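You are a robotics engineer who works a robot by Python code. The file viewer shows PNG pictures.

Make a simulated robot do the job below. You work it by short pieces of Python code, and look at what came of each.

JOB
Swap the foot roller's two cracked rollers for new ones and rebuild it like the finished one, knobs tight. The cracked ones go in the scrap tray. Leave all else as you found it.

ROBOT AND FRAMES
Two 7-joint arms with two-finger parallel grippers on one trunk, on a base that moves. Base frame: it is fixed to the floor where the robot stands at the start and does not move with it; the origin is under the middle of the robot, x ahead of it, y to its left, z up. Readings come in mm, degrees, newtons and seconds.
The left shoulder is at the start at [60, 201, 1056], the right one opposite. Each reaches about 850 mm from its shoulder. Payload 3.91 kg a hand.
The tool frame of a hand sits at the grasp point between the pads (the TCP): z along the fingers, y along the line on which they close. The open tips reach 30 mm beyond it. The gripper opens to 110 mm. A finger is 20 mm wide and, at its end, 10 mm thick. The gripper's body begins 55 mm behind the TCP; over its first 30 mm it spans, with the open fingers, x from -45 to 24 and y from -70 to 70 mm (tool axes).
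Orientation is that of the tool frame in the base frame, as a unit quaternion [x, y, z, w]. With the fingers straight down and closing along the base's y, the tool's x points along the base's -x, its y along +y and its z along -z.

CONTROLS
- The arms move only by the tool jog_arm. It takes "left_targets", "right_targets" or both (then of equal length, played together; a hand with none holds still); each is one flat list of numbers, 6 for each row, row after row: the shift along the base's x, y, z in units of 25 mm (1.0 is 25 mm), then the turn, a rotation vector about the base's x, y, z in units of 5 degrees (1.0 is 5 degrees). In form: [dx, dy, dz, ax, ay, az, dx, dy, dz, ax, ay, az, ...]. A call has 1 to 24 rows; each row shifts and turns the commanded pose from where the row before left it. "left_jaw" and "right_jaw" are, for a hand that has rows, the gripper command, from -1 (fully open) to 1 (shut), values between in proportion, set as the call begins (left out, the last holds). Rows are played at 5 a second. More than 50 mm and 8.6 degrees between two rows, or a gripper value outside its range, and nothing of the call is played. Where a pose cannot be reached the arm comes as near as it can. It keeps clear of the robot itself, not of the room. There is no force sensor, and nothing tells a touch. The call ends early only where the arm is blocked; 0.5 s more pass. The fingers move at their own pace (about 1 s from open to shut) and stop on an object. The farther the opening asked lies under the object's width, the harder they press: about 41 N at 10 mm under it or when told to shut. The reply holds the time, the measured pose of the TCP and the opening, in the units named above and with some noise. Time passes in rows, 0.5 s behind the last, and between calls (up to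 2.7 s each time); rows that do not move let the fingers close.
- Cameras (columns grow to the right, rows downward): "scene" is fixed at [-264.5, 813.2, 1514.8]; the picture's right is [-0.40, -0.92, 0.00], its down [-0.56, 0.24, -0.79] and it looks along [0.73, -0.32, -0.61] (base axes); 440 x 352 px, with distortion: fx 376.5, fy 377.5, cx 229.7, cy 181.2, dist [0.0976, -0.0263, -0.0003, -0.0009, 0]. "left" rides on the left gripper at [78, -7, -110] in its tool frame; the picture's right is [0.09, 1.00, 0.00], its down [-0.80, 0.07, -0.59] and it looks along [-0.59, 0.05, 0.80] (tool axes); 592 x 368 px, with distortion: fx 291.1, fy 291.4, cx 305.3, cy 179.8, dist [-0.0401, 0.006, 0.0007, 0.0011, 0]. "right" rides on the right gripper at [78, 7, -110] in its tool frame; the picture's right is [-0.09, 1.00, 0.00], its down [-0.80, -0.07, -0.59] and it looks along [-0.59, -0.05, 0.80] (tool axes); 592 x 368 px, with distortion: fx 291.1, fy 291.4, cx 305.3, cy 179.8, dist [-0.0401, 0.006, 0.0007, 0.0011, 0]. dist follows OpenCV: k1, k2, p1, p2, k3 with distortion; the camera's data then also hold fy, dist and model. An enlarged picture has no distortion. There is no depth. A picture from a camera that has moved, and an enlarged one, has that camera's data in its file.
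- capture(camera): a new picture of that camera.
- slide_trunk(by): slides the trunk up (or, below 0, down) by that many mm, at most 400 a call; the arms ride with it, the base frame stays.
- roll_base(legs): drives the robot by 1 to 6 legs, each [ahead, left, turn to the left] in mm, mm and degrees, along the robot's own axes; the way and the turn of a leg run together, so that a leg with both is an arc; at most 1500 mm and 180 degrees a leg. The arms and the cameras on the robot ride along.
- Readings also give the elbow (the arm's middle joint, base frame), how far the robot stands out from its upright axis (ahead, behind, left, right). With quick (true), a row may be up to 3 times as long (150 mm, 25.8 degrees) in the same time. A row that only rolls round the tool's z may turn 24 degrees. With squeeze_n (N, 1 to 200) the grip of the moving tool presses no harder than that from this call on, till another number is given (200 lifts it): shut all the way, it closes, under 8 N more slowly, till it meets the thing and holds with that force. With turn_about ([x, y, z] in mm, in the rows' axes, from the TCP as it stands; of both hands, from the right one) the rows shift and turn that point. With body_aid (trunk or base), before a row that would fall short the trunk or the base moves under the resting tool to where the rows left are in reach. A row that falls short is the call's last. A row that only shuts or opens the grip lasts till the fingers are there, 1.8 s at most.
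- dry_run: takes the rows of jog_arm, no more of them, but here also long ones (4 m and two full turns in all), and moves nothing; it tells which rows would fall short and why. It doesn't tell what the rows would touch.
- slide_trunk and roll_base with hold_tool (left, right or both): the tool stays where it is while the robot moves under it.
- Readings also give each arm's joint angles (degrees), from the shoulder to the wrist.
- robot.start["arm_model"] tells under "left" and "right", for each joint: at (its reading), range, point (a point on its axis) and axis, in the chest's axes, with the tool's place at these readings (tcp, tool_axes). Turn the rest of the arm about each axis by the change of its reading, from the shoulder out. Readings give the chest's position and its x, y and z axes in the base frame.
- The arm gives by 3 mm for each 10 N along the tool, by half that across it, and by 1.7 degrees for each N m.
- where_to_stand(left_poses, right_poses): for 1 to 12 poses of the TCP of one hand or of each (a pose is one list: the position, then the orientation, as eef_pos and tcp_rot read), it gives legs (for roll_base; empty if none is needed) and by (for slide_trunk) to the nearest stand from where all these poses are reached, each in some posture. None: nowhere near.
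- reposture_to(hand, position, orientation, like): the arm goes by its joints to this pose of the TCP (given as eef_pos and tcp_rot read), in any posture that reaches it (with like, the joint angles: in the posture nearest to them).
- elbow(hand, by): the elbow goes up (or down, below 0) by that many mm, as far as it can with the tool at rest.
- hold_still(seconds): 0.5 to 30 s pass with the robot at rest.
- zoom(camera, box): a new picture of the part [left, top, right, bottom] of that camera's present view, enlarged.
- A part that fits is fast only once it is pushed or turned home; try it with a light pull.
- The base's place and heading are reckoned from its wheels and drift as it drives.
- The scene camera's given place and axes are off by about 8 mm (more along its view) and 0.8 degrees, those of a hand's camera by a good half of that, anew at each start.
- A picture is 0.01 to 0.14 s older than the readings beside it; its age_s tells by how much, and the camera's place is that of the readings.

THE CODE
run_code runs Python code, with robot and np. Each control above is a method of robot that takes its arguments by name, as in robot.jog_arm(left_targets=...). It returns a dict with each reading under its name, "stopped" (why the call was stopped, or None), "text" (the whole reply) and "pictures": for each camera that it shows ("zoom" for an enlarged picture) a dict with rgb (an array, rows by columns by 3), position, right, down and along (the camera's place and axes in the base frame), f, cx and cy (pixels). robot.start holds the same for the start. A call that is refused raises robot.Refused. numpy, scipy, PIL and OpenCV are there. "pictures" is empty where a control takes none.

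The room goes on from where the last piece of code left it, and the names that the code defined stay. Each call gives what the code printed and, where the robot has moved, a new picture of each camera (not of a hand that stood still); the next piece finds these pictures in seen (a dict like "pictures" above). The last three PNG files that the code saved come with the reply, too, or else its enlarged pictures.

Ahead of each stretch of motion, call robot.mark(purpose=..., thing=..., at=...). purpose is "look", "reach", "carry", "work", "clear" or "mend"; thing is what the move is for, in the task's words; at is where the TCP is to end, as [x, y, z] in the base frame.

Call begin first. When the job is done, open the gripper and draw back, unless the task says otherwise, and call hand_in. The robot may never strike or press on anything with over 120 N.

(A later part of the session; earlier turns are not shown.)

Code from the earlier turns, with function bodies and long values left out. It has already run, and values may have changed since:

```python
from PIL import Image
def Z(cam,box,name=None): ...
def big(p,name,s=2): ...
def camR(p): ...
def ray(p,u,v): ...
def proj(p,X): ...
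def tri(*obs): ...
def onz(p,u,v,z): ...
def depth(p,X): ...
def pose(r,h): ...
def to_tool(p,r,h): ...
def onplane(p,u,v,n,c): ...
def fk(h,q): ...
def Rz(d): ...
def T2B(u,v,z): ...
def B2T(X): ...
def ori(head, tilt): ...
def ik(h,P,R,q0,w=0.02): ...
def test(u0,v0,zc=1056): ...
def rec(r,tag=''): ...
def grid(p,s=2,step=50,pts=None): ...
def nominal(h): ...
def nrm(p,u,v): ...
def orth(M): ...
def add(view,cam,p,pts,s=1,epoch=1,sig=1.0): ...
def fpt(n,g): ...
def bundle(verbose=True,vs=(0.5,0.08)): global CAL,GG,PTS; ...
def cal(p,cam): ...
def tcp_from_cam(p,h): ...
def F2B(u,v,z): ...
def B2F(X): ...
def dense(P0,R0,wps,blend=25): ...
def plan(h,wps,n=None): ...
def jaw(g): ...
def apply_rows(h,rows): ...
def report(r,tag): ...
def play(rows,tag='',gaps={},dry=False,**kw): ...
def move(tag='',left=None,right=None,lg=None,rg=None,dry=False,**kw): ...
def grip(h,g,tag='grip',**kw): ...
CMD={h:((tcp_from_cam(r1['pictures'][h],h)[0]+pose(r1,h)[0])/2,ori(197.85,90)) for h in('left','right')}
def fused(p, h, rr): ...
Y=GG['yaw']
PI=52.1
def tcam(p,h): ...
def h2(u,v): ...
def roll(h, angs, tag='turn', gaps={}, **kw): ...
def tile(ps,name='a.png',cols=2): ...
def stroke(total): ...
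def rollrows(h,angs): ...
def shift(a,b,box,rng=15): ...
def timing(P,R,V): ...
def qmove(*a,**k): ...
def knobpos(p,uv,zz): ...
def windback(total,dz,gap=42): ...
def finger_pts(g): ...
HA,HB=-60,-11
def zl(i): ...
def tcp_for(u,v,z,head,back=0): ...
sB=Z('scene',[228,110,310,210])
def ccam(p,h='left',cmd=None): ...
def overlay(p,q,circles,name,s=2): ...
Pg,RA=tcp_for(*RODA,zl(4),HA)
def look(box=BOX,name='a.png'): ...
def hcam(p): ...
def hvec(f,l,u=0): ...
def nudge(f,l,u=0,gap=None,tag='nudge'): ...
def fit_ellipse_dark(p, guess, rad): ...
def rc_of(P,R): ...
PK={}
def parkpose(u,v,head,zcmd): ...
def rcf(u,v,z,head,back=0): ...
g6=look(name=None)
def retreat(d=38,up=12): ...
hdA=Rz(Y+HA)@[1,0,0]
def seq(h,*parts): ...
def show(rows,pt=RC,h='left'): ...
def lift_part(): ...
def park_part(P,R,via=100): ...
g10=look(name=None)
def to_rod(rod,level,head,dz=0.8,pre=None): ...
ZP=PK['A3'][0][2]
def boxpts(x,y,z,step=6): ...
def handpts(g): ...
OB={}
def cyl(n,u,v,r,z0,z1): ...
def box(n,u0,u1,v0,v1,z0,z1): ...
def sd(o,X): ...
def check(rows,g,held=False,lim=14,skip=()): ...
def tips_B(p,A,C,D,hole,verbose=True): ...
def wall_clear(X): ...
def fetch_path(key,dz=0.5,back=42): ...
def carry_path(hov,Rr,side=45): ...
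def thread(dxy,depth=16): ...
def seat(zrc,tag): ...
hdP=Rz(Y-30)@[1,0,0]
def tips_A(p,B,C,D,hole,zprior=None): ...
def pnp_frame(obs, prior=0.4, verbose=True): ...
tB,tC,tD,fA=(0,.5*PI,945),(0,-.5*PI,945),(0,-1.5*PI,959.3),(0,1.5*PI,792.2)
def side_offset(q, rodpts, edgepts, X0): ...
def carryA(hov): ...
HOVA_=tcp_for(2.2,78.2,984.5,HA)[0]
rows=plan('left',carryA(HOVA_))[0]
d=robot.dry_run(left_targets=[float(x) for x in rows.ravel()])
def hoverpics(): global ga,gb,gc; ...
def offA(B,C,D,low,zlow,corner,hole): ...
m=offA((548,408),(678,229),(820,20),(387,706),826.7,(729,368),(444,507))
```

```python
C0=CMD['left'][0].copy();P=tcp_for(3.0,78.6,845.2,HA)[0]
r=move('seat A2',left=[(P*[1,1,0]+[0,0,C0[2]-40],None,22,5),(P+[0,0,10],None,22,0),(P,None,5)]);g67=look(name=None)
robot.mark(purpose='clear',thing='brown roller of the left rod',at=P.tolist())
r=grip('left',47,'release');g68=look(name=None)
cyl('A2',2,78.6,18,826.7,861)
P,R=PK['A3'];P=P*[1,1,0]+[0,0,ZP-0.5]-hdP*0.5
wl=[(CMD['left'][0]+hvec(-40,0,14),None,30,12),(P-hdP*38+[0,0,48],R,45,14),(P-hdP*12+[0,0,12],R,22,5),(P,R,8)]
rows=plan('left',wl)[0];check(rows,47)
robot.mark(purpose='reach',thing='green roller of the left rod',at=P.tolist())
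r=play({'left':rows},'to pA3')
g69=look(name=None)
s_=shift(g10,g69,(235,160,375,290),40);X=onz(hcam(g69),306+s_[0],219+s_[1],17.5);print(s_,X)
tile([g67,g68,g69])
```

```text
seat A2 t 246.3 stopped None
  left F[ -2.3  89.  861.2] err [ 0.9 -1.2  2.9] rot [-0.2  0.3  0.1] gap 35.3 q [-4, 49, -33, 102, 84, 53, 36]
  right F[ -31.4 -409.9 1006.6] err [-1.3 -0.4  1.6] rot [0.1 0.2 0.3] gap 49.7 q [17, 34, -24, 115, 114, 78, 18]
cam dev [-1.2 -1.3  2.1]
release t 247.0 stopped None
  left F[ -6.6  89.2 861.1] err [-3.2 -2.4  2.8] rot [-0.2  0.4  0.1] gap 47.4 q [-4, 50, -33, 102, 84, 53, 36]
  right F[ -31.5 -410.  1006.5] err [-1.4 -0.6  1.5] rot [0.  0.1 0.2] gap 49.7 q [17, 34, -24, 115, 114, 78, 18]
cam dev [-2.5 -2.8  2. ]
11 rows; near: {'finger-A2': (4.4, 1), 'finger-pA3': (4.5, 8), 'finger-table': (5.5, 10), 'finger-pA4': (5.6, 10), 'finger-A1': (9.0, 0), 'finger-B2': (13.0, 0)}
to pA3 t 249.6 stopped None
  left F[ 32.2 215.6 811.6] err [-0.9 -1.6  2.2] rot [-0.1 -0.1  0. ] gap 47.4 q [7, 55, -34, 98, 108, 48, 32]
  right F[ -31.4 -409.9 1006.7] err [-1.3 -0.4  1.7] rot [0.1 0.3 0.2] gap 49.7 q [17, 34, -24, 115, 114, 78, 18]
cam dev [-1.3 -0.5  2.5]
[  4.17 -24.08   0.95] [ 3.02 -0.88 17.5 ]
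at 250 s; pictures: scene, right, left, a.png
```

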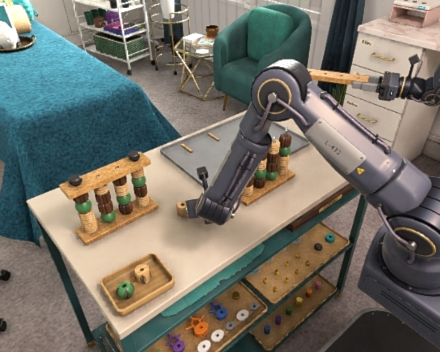

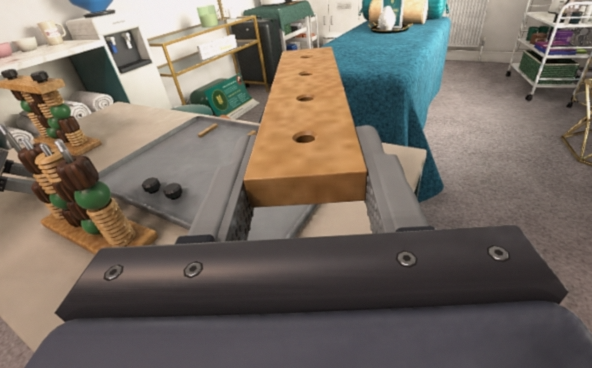

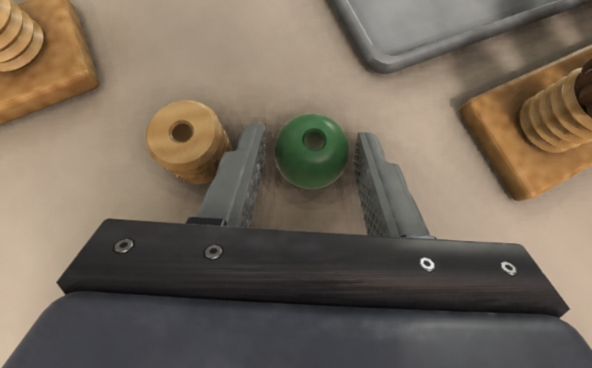

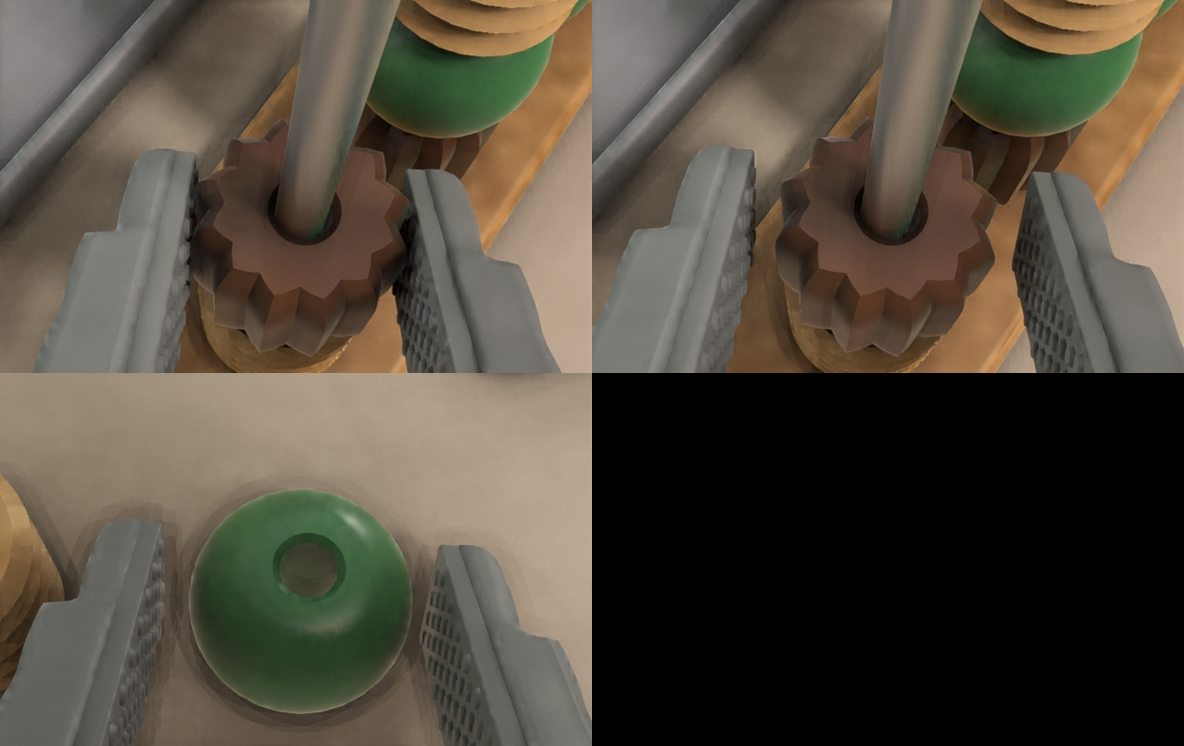

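```python
r=nudge(2.5,-0.8)
r=grip('left',0,squeeze_n=35);g70=look(name='c.png')
del OB['pA3']
HOVA_=tcp_for(3.2,79.0,984.5,HA)[0]
rows=plan('left',carryA(HOVA_))[0];check(rows,37,True)
robot.mark(purpose='carry',thing='green roller of the left rod',at=tcp_for(2,78.5,zl(3),HA)[0].tolist())
r=play({'left':rows},'hover A')
hoverpics()
```

```text
nudge t 250.3 stopped None
  left F[ 33.7 213.5 810.7] err [-1.1 -1.9  1.3] rot [-0.1 -0.1  0. ] gap 47.4 q [7, 55, -34, 98, 108, 48, 32]
  right F[ -31.5 -409.8 1006.6] err [-1.4 -0.4  1.6] rot [0.1 0.2 0.3] gap 49.7 q [17, 34, -24, 115, 114, 78, 18]
grip t 251.4 stopped None
  left F[ 33.6 213.2 811.2] err [-1.  -2.2  1.8] rot [-0.1  0.   0. ] gap 36.9 q [7, 55, -34, 98, 108, 47, 33]
  right F[ -31.5 -409.8 1006.7] err [-1.4 -0.4  1.7] rot [0.  0.1 0.2] gap 49.7 q [17, 34, -24, 115, 114, 78, 18]
cam dev [-0.8 -1.1  1.1]
12 rows; near: {'held-table': (3.4, 0), 'finger-table': (8.6, 0), 'held-rodA': (9.6, 11), 'finger-pA4': (10.9, 0)}
hover A t 254.3 stopped None
  left F[  -4.    92.1 1000. ] err [-1.7  0.8  2.4] rot [-0.1  0.1  0.2] gap 36.9 q [-16, 31, -39, 101, 65, 55, 61]
  right F[ -31.5 -410.  1006.7] err [-1.4 -0.6  1.7] rot [0.1 0.2 0.1] gap 49.7 q [17, 34, -24, 115, 114, 78, 18]
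cam dev [-0.9  0.3  2.5]
at 254 s; pictures: scene, right, left, c.png, a.png, b.png
```

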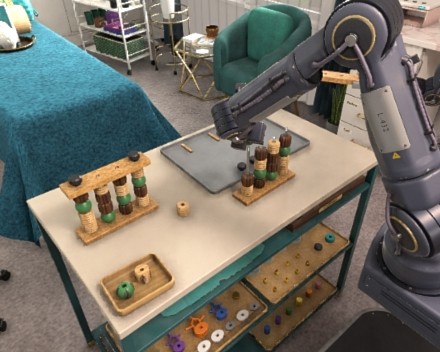

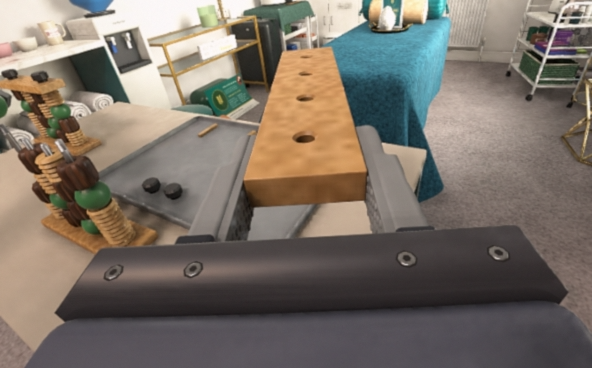

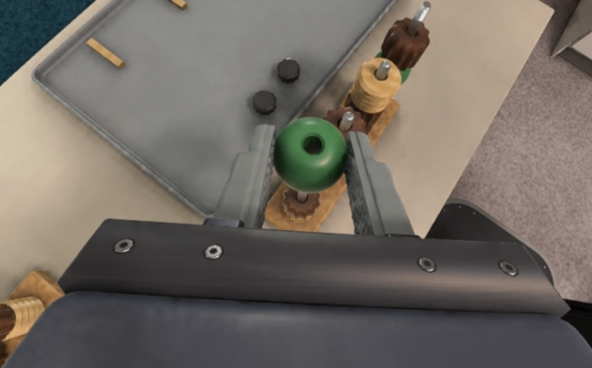

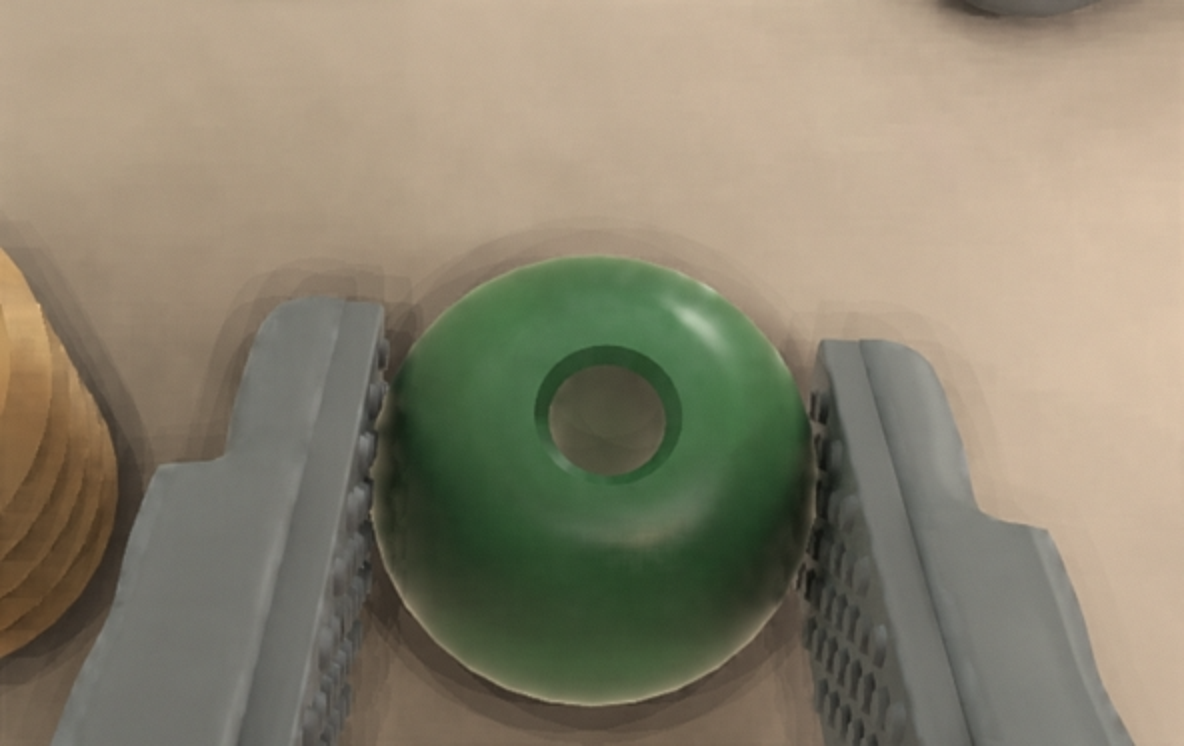

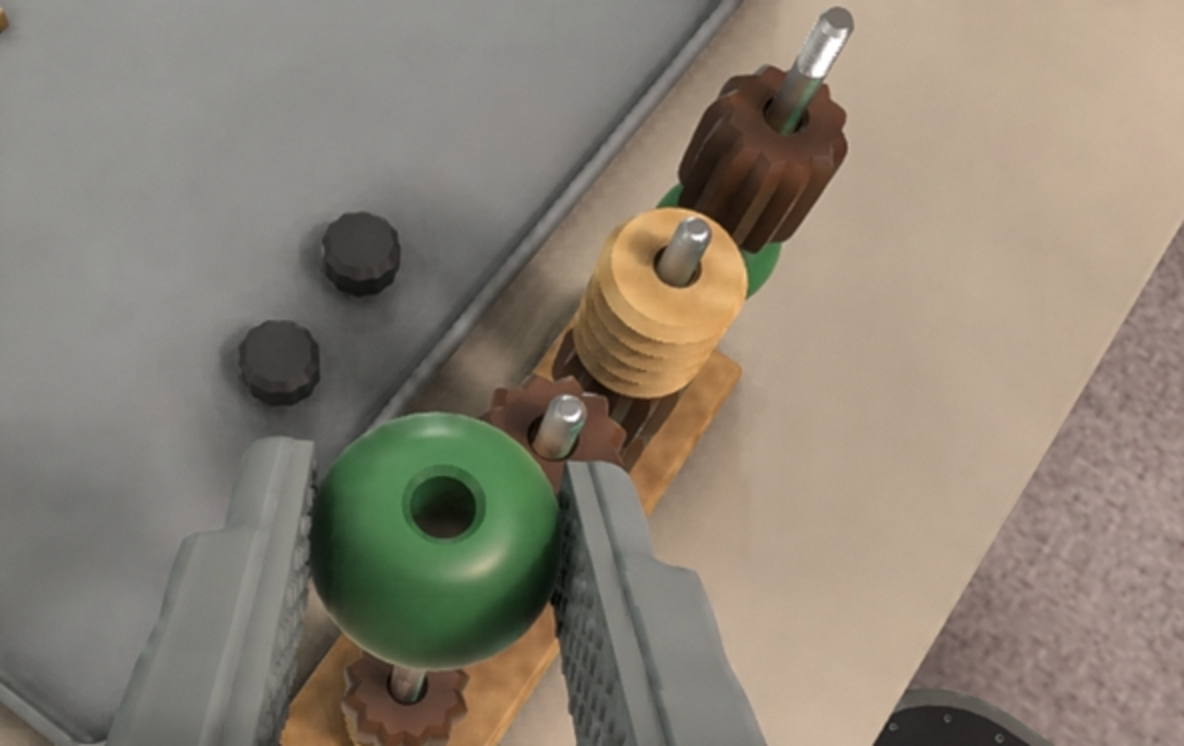

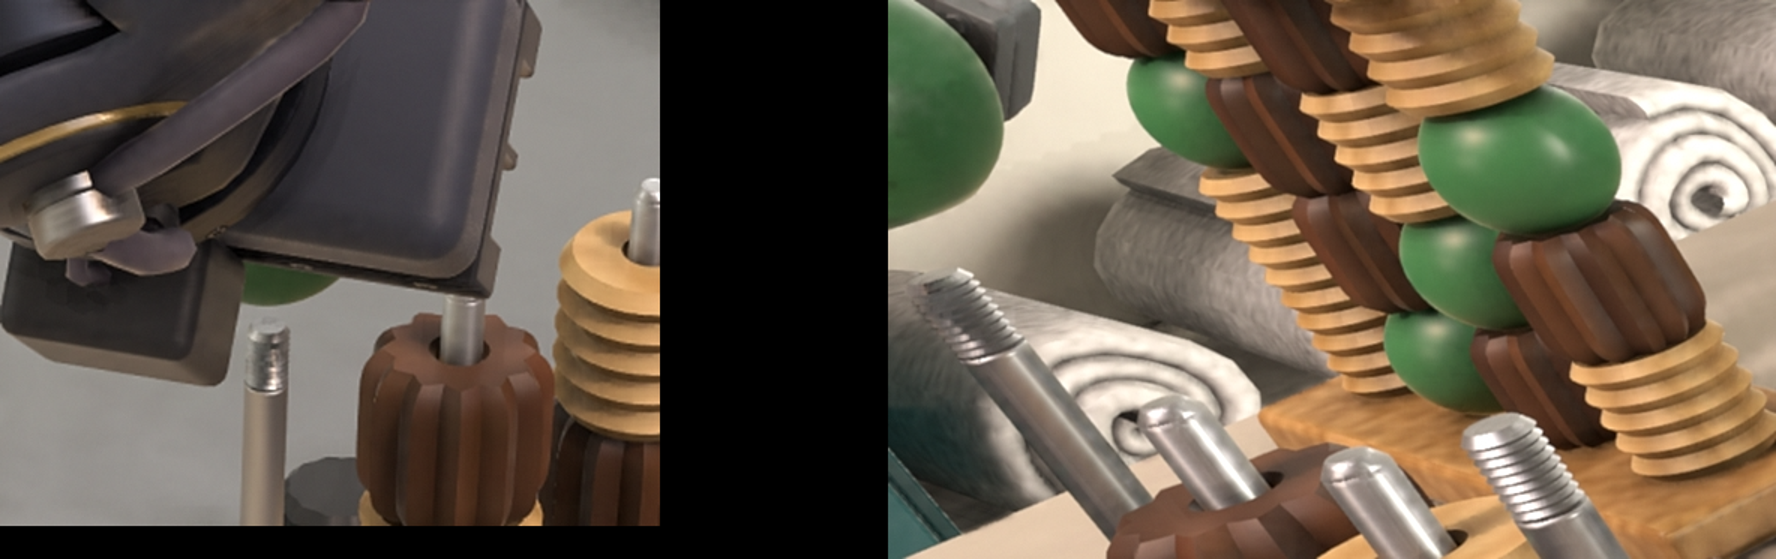

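```python
m=offA((569,406),(696,228),(838,18),(407,685),861.2,(743,369),(444,503))
assert np.abs(m).max()<3
r=thread(m,17)
hoverpics();print(rc_of(*CMD['left']))
```

```text
A tip [  2.1   -1.44 -26.7   58.91   0.01   0.57] sd [0.49 0.42 0.85 0.21 0.31 0.29] res [ 0.15  0.02 -0.2   0.34  0.06 -0.27 -0.04 -0.24 -0.03  0.19  0.01  0.57]
hole [ 1.38 -0.03 17.  ] move [ 0.6  -1.52]
thread t 255.7 stopped None
  left F[ -3.1  90.6 982.9] err [0.1 1.3 2.3] rot [-0.1  0.1  0.2] gap 36.9 q [-14, 33, -38, 102, 68, 54, 58]
  right F[ -31.5 -410.  1006.6] err [-1.4 -0.6  1.6] rot [0.1 0.2 0.1] gap 49.7 q [17, 34, -24, 115, 114, 78, 18]
cam dev [-0.5  0.8  1.4]
[  2.18  77.72 967.5 ]
at 256 s; pictures: scene, left, a.png, b.png
```

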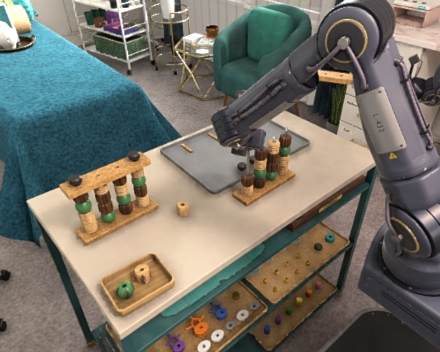

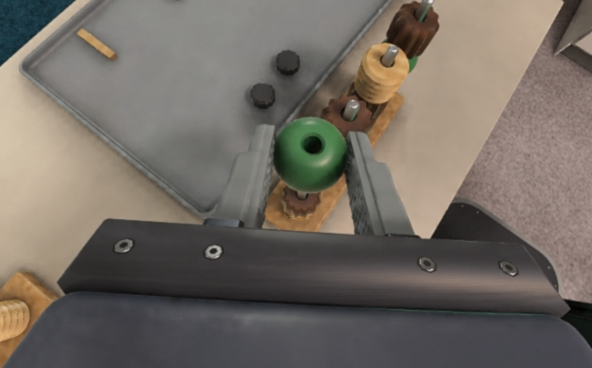

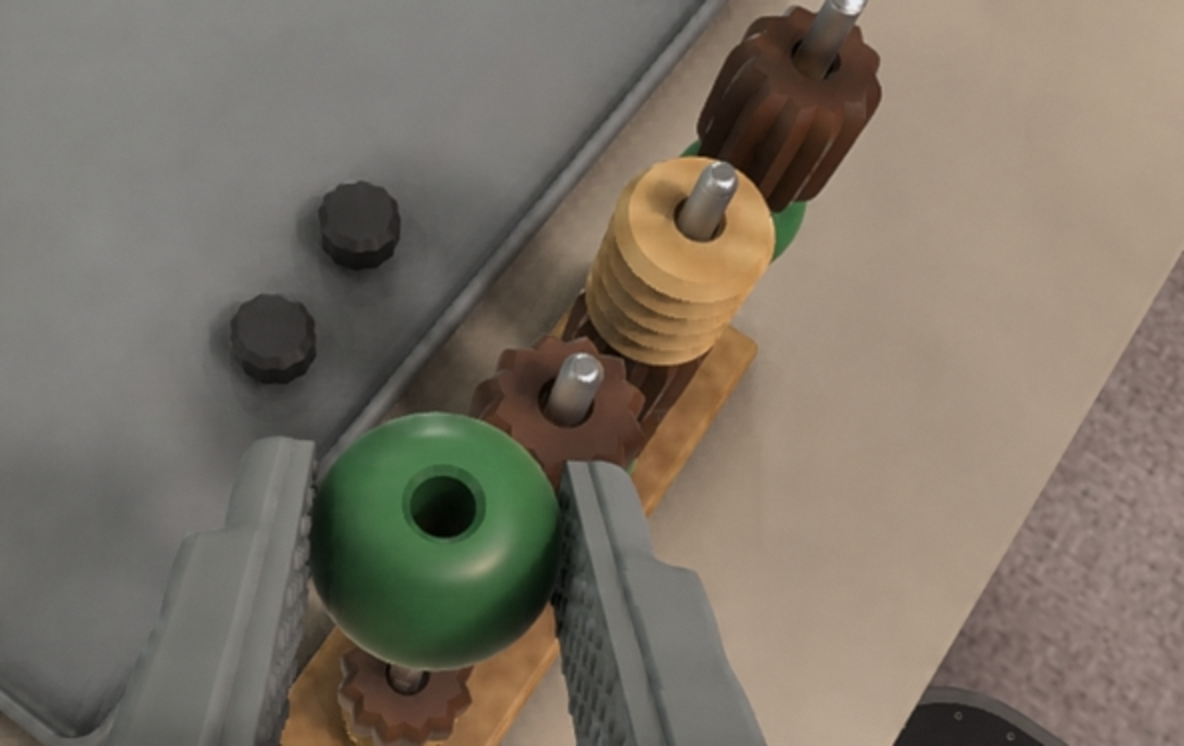

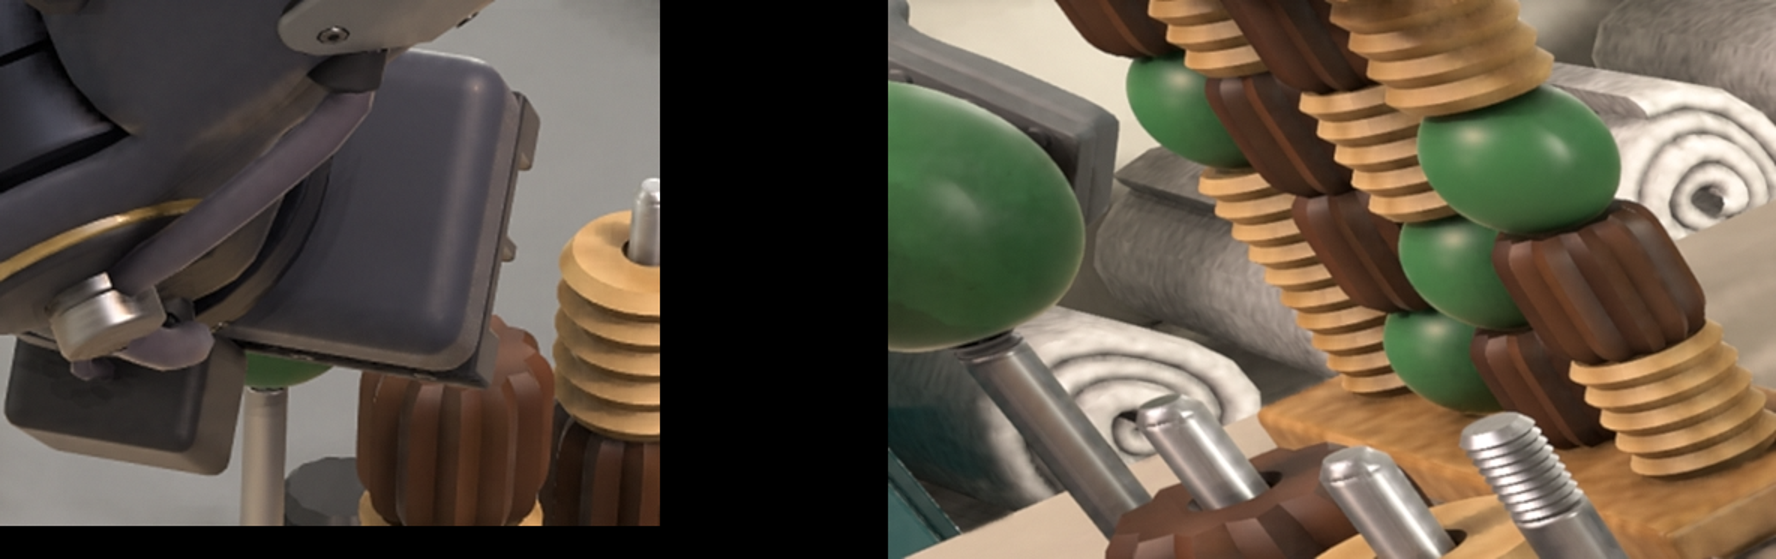

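```python
P=tcp_for(2.3,78.4,879.6,HA)[0]
r=move('seat A3',left=[(P+[0,0,10],None,22,0),(P,None,5)]);g71=look(name=None)
robot.mark(purpose='clear',thing='green roller of the left rod',at=P.tolist())
r=grip('left',47,'release');g72=look(name=None)
cyl('A3',2,78.6,19,861,895.7)
P,R=PK['A4'];P=P*[1,1,0]+[0,0,ZP-0.3]+hdP*0.5
wl=[(CMD['left'][0]+hvec(-42,0,8),None,30,12),(P-hdP*38+[0,0,48],R,45,14),(P-hdP*12+[0,0,12],R,22,5),(P,R,8)]
rows=plan('left',wl)[0];check(rows,47,lim=25)
robot.mark(purpose='reach',thing='top ribbed roller of the left rod',at=P.tolist())
r=play({'left':rows},'to pA4')
g73=look(name=None)
s_=shift(g6,g73,(230,150,370,280),40);X=onz(hcam(g73),300+s_[0],210+s_[1],17.5);print(s_,X)
tile([g71,g72,g73])
```

```text
seat A3 t 257.5 stopped None
  left F[ -3.2  91.2 894.4] err [-0.1  1.1  1.7] rot [-0.  -0.2  0.3] gap 36.9 q [-6, 44, -32, 103, 79, 52, 41]
  right F[ -31.3 -410.  1006.6] err [-1.2 -0.5  1.6] rot [0.  0.1 0.2] gap 49.7 q [17, 34, -24, 115, 114, 78, 18]
cam dev [-0.9  0.2  2.4]
release t 258.3 stopped None
  left F[ -3.8  91.2 894.1] err [-0.6  0.9  1.4] rot [-0.  -0.2  0.3] gap 46.9 q [-6, 44, -32, 103, 79, 52, 41]
  right F[ -31.5 -410.  1006.6] err [-1.4 -0.6  1.6] rot [0.  0.1 0.2] gap 49.7 q [17, 34, -24, 115, 114, 78, 18]
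cam dev [-1.4 -1.1  2.3]
11 rows; near: {'finger-A3': (4.2, 1), 'finger-table': (5.7, 10), 'finger-pA4': (6.0, 8), 'finger-A2': (9.1, 0), 'finger-B3': (14.4, 0), 'finger-B4': (18.4, 0), 'finger-rodA': (18.8, 1), 'finger-B2': (24.8, 0)}
to pA4 t 260.9 stopped None
  left F[ 64.3 268.9 810. ] err [-0.3  0.5  0.4] rot [-0.2  0.   0.2] gap 46.9 q [13, 57, -33, 86, 97, 48, 43]
  right F[ -31.4 -409.7 1006.7] err [-1.4 -0.2  1.7] rot [0.1 0.2 0.3] gap 49.7 q [17, 34, -24, 115, 114, 78, 18]
cam dev [-1.8 -0.4  1.2]
[10.91 -5.48  0.96] [ 1.44 -1.08 17.5 ]
at 261 s; pictures: scene, right, left, a.png
```

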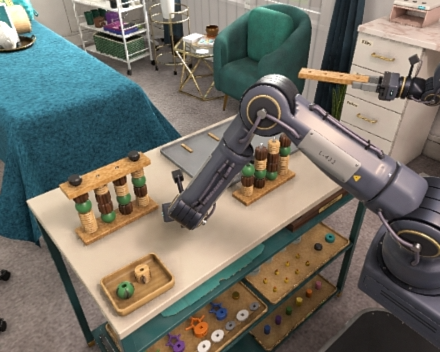

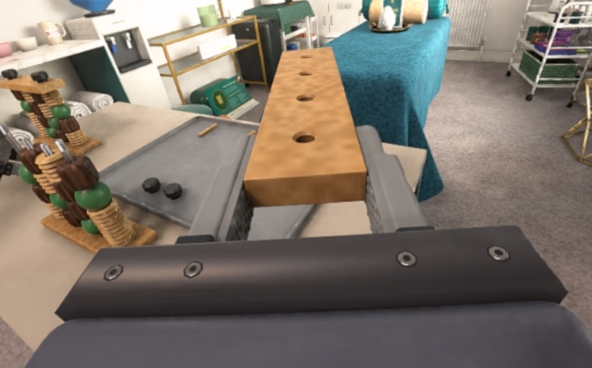

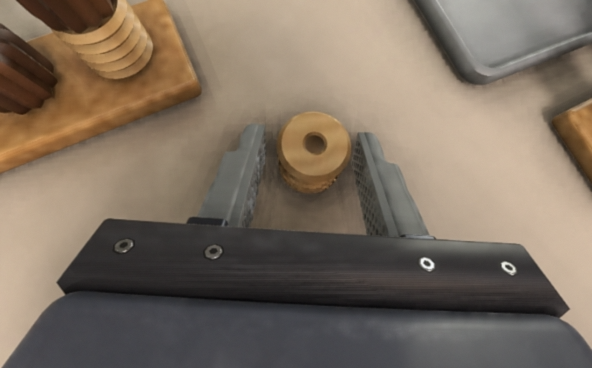

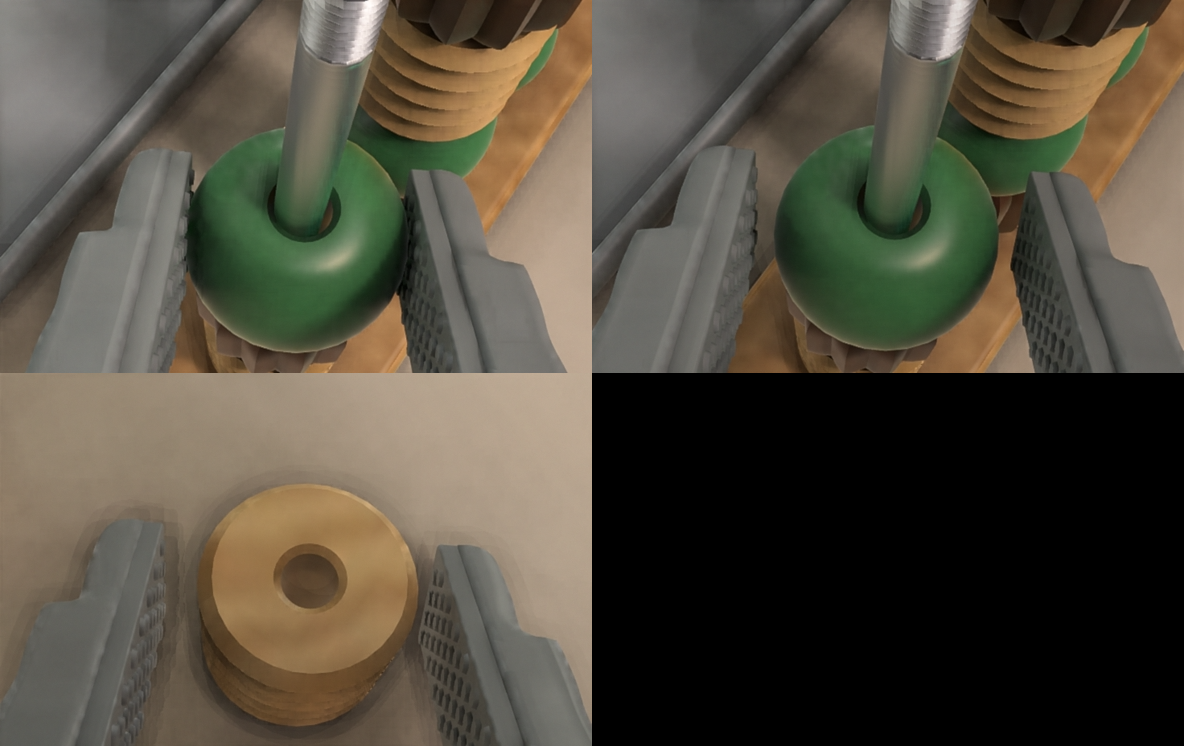

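```python
r=grip('left',0,squeeze_n=35)
del OB['pA4']
HOVA_=tcp_for(2.3,78.8,984.5,HA)[0]
rows=plan('left',carryA(HOVA_))[0];check(rows,34,True)
robot.mark(purpose='carry',thing='top ribbed roller of the left rod',at=tcp_for(2,78.5,zl(4),HA)[0].tolist())
r=play({'left':rows},'hover A')
hoverpics()
```

```text
grip t 262.0 stopped None
  left F[ 64.3 268.9 810.5] err [-0.3  0.5  0.9] rot [-0.4 -0.1  0.3] gap 33.7 q [14, 57, -33, 86, 97, 49, 43]
  right F[ -31.5 -409.6 1006.7] err [-1.5 -0.2  1.7] rot [0.1 0.2 0.3] gap 49.7 q [17, 34, -24, 115, 114, 78, 18]
12 rows; near: {'held-table': (3.8, 0), 'finger-table': (8.9, 0), 'held-rodA': (10.1, 11)}
hover A t 264.8 stopped None
  left F[ -4.1  90.6 999.8] err [-0.5 -0.1  2.2] rot [-0.   0.3  0.3] gap 33.4 q [-15, 31, -38, 101, 65, 54, 61]
  right F[ -31.4 -410.  1006.6] err [-1.3 -0.5  1.6] rot [0.  0.1 0.2] gap 49.7 q [17, 34, -24, 115, 114, 78, 18]
cam dev [-0.5 -0.2  1.8]
at 265 s; pictures: scene, right, left, a.png, b.png
```

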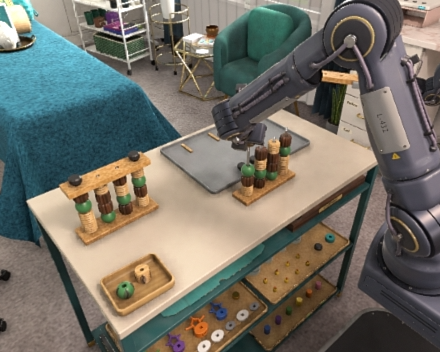

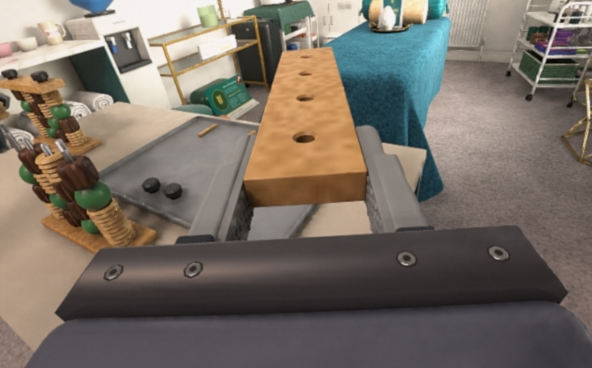

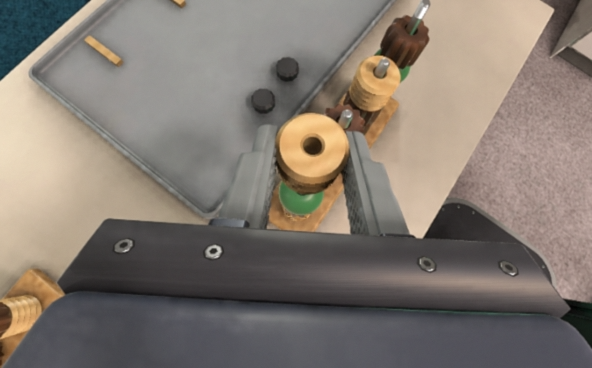

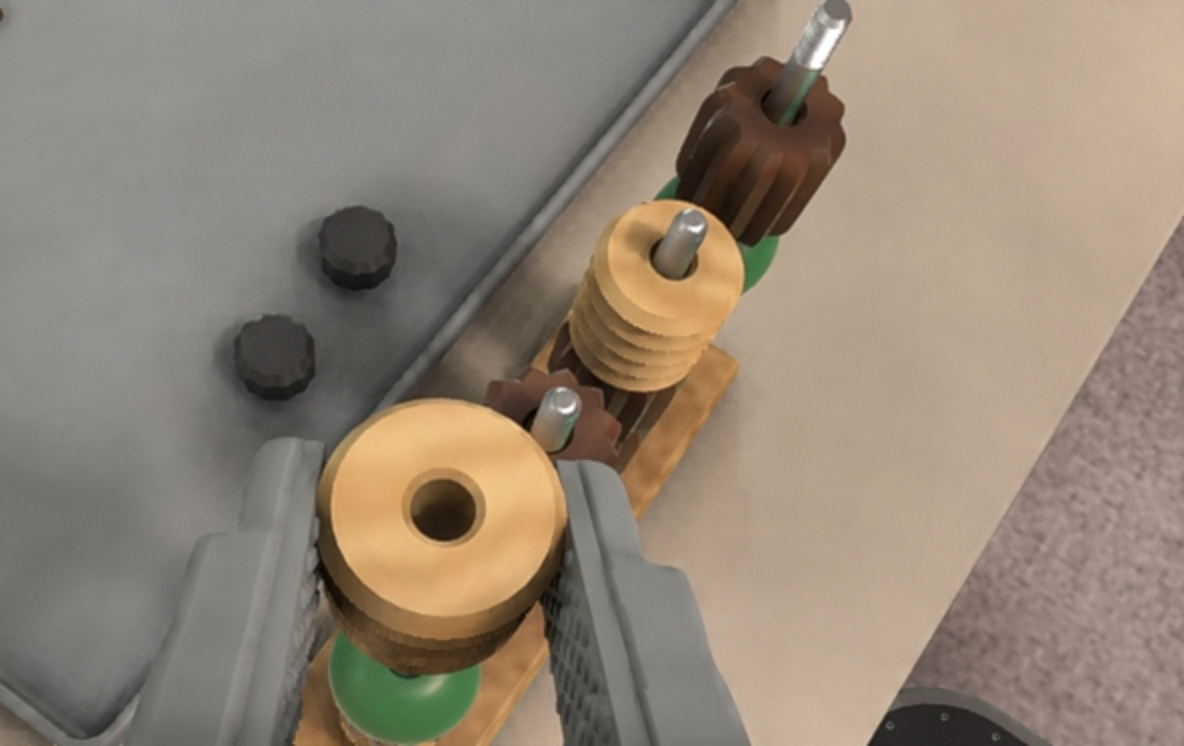

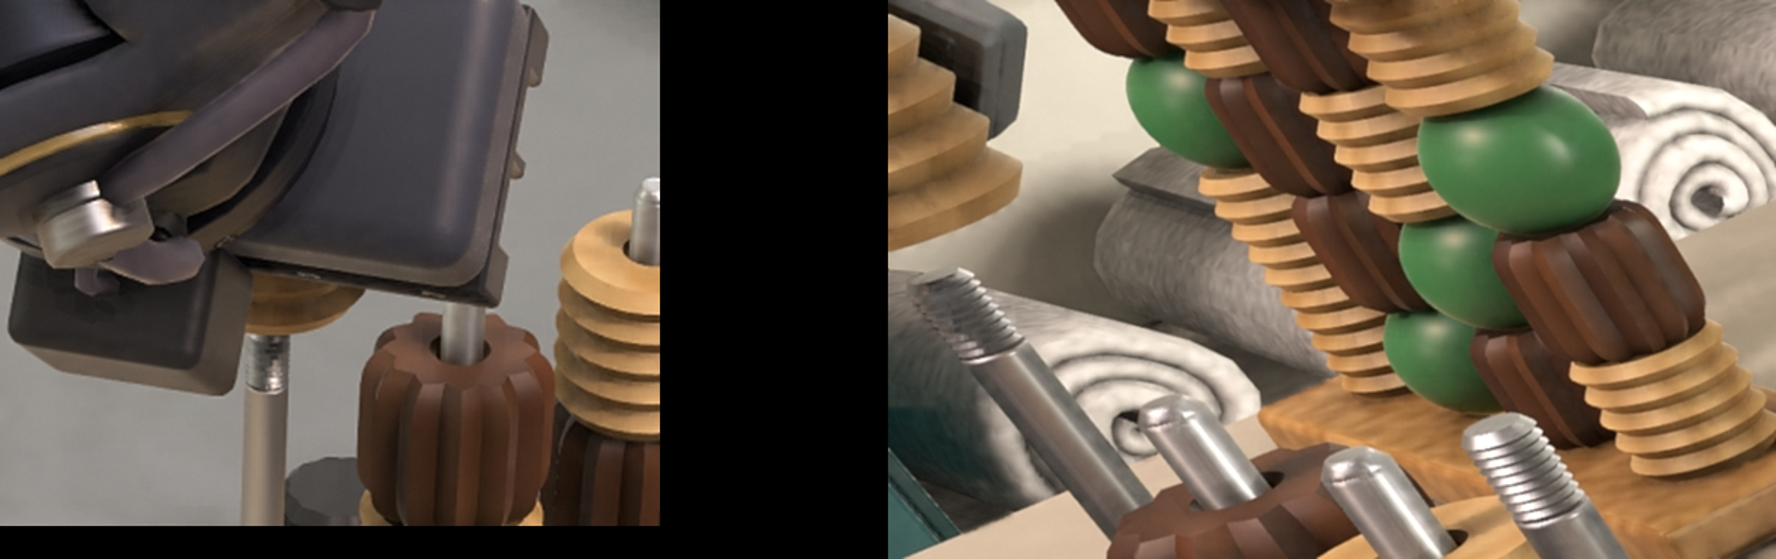

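```python
m=offA((564,399),(693,219),(836,10),(404.5,670),878.5,(739,362),(443,506))
assert np.abs(m).max()<3
r=thread(m,17)
hoverpics();print(rc_of(*CMD['left']))
```

```text
A tip [  2.61  -0.16 -24.68  58.9    0.27   0.55] sd [0.48 0.41 0.9  0.2  0.34 0.31] res [ 0.5   0.03 -0.42  1.23 -0.01 -0.99 -0.18 -0.79  0.04  1.04  0.27  0.55]
hole [ 0.93  0.09 17.  ] move [ 1.54 -0.55]
thread t 266.3 stopped None
  left F[ -3.7  89.3 981.7] err [-0.6  0.2  1.1] rot [-0.1  0.3  0.4] gap 33.4 q [-14, 33, -37, 102, 68, 53, 58]
  right F[ -31.3 -409.9 1006.5] err [-1.2 -0.4  1.5] rot [0.1 0.2 0.1] gap 49.7 q [17, 34, -24, 115, 114, 78, 18]
cam dev [-1.8  0.2  2.2]
[  2.59  77.19 967.5 ]
at 266 s; pictures: scene, left, a.png, b.png
```

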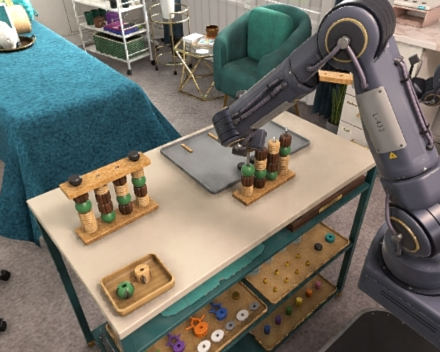

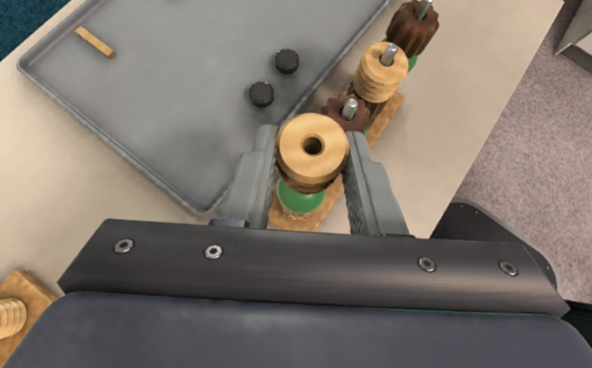

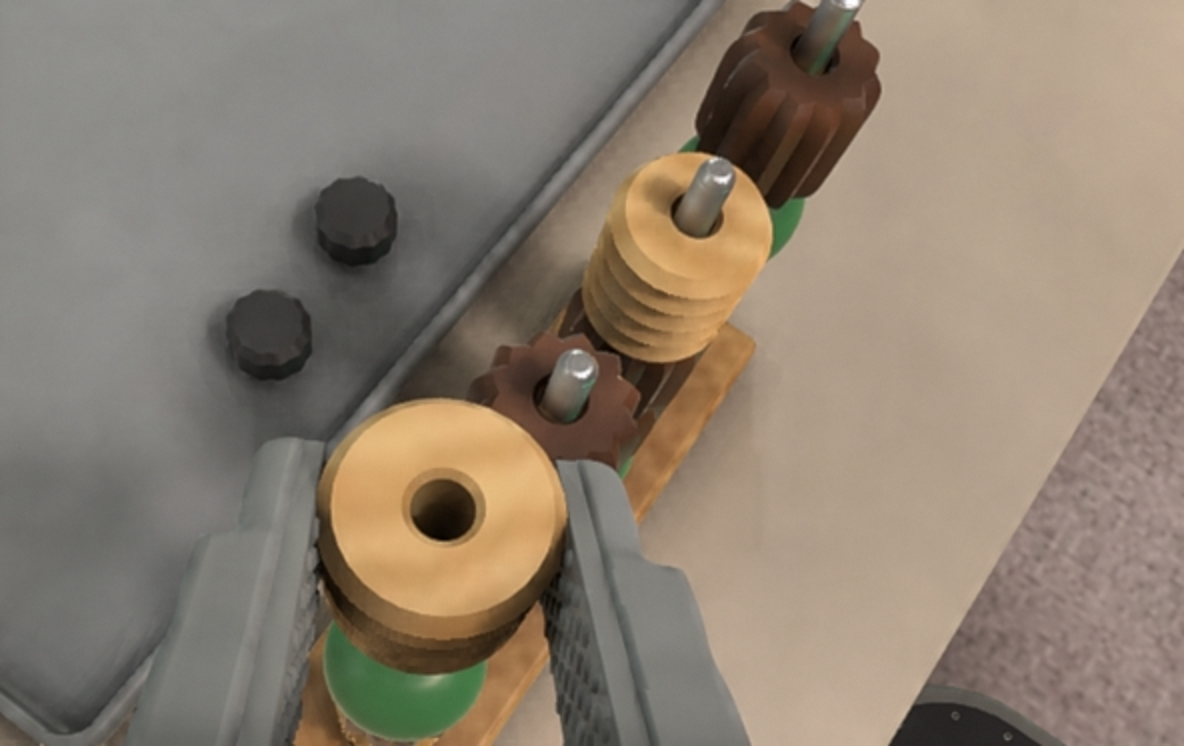

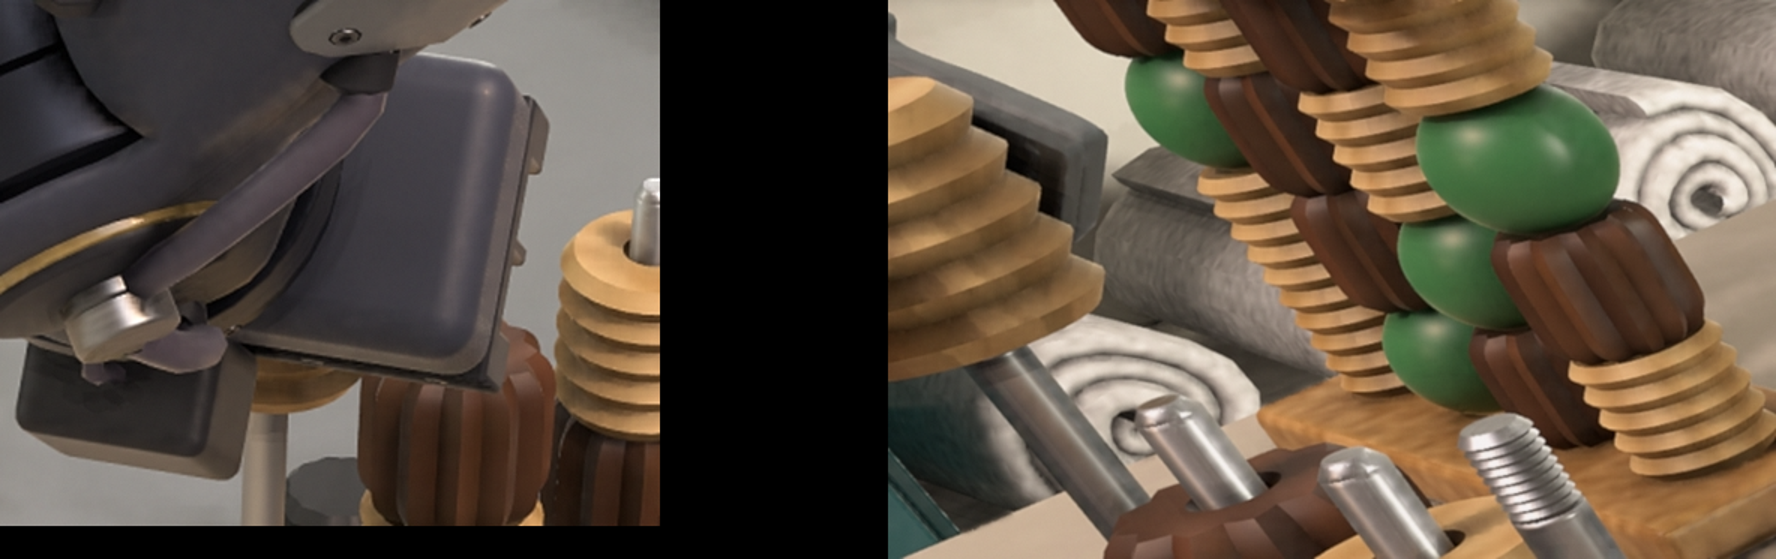

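```python
P=tcp_for(2.4,77.8,914.2,HA)[0]
r=move('seat A4',left=[(P+[0,0,10],None,22,0),(P,None,5)]);g74=look(name=None)
robot.mark(purpose='clear',thing='top ribbed roller of the left rod',at=P.tolist())
r=grip('left',45,'release',squeeze_n=200);g75=look(name=None)
cyl('A4',2,78.6,17.5,895.7,930)
RW=ori(Y-22,90);PW=F2B(8,0,1068)
wl=[(CMD['left'][0]+hvec(-26,0,40),None,30,14),(F2B(-22,105,1040),ori(Y-50,55),45,35),(PW,RW)]
rows=plan('left',wl)[0];check(rows,45,lim=20)
d=robot.dry_run(left_targets=[float(x) for x in rows.ravel()]);print(d['text']);assert 'every row is in reach' in d['text']
robot.mark(purpose='reach',thing='left knob',at=PW.tolist())
r=play({'left':rows},'over frame');rW=r
t0=look([150,30,470,230],'a.png');sC=Z('scene',[228,110,310,210]);tile([sB,sC,g74,g75],'b.png')
```

```text
seat A4 t 267.5 stopped None
  left F[ -3.9  89.4 929.6] err [-0.4 -0.3  2.3] rot [-0.3  0.2  0.1] gap 33.4 q [-8, 39, -33, 103, 74, 52, 48]
  right F[ -31.7 -410.3 1006.7] err [-1.5 -0.9  1.7] rot [0.1 0.1 0.3] gap 49.7 q [17, 34, -24, 115, 114, 78, 18]
cam dev [-1.  -0.2  1.4]
release t 268.3 stopped None
  left F[ -3.8  90.3 928. ] err [-0.6  0.6  0.7] rot [-0.   0.3  0.3] gap 44.6 q [-8, 40, -33, 103, 74, 52, 48]
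  right F[ -31.3 -409.9 1006.5] err [-1.2 -0.4  1.5] rot [0.  0.1 0.2] gap 49.7 q [17, 34, -24, 115, 114, 78, 18]
cam dev [-0.9 -0.9  0. ]
12 rows; near: {'finger-A4': (4.9, 0), 'finger-A3': (9.7, 0), 'finger-B4': (11.9, 0), 'finger-rodA': (18.1, 0)}
every row is in reach
over frame t 271.3 stopped None
  left F[   8.    -0.1 1069. ] err [ 0.  -0.1  1. ] rot [ 0.3 -0.   0.4] gap 44.6 q [-50, 55, -66, 67, 28, 83, 155]
  right F[ -32.2 -411.8 1006.4] err [-1.4 -2.5  1.4] rot [0.2 0.2 0.2] gap 49.7 q [17, 34, -24, 115, 114, 78, 18]
cam dev [-0.7 -0.5  1.5]
at 271 s; pictures: scene, right, left, a.png, b.png
```

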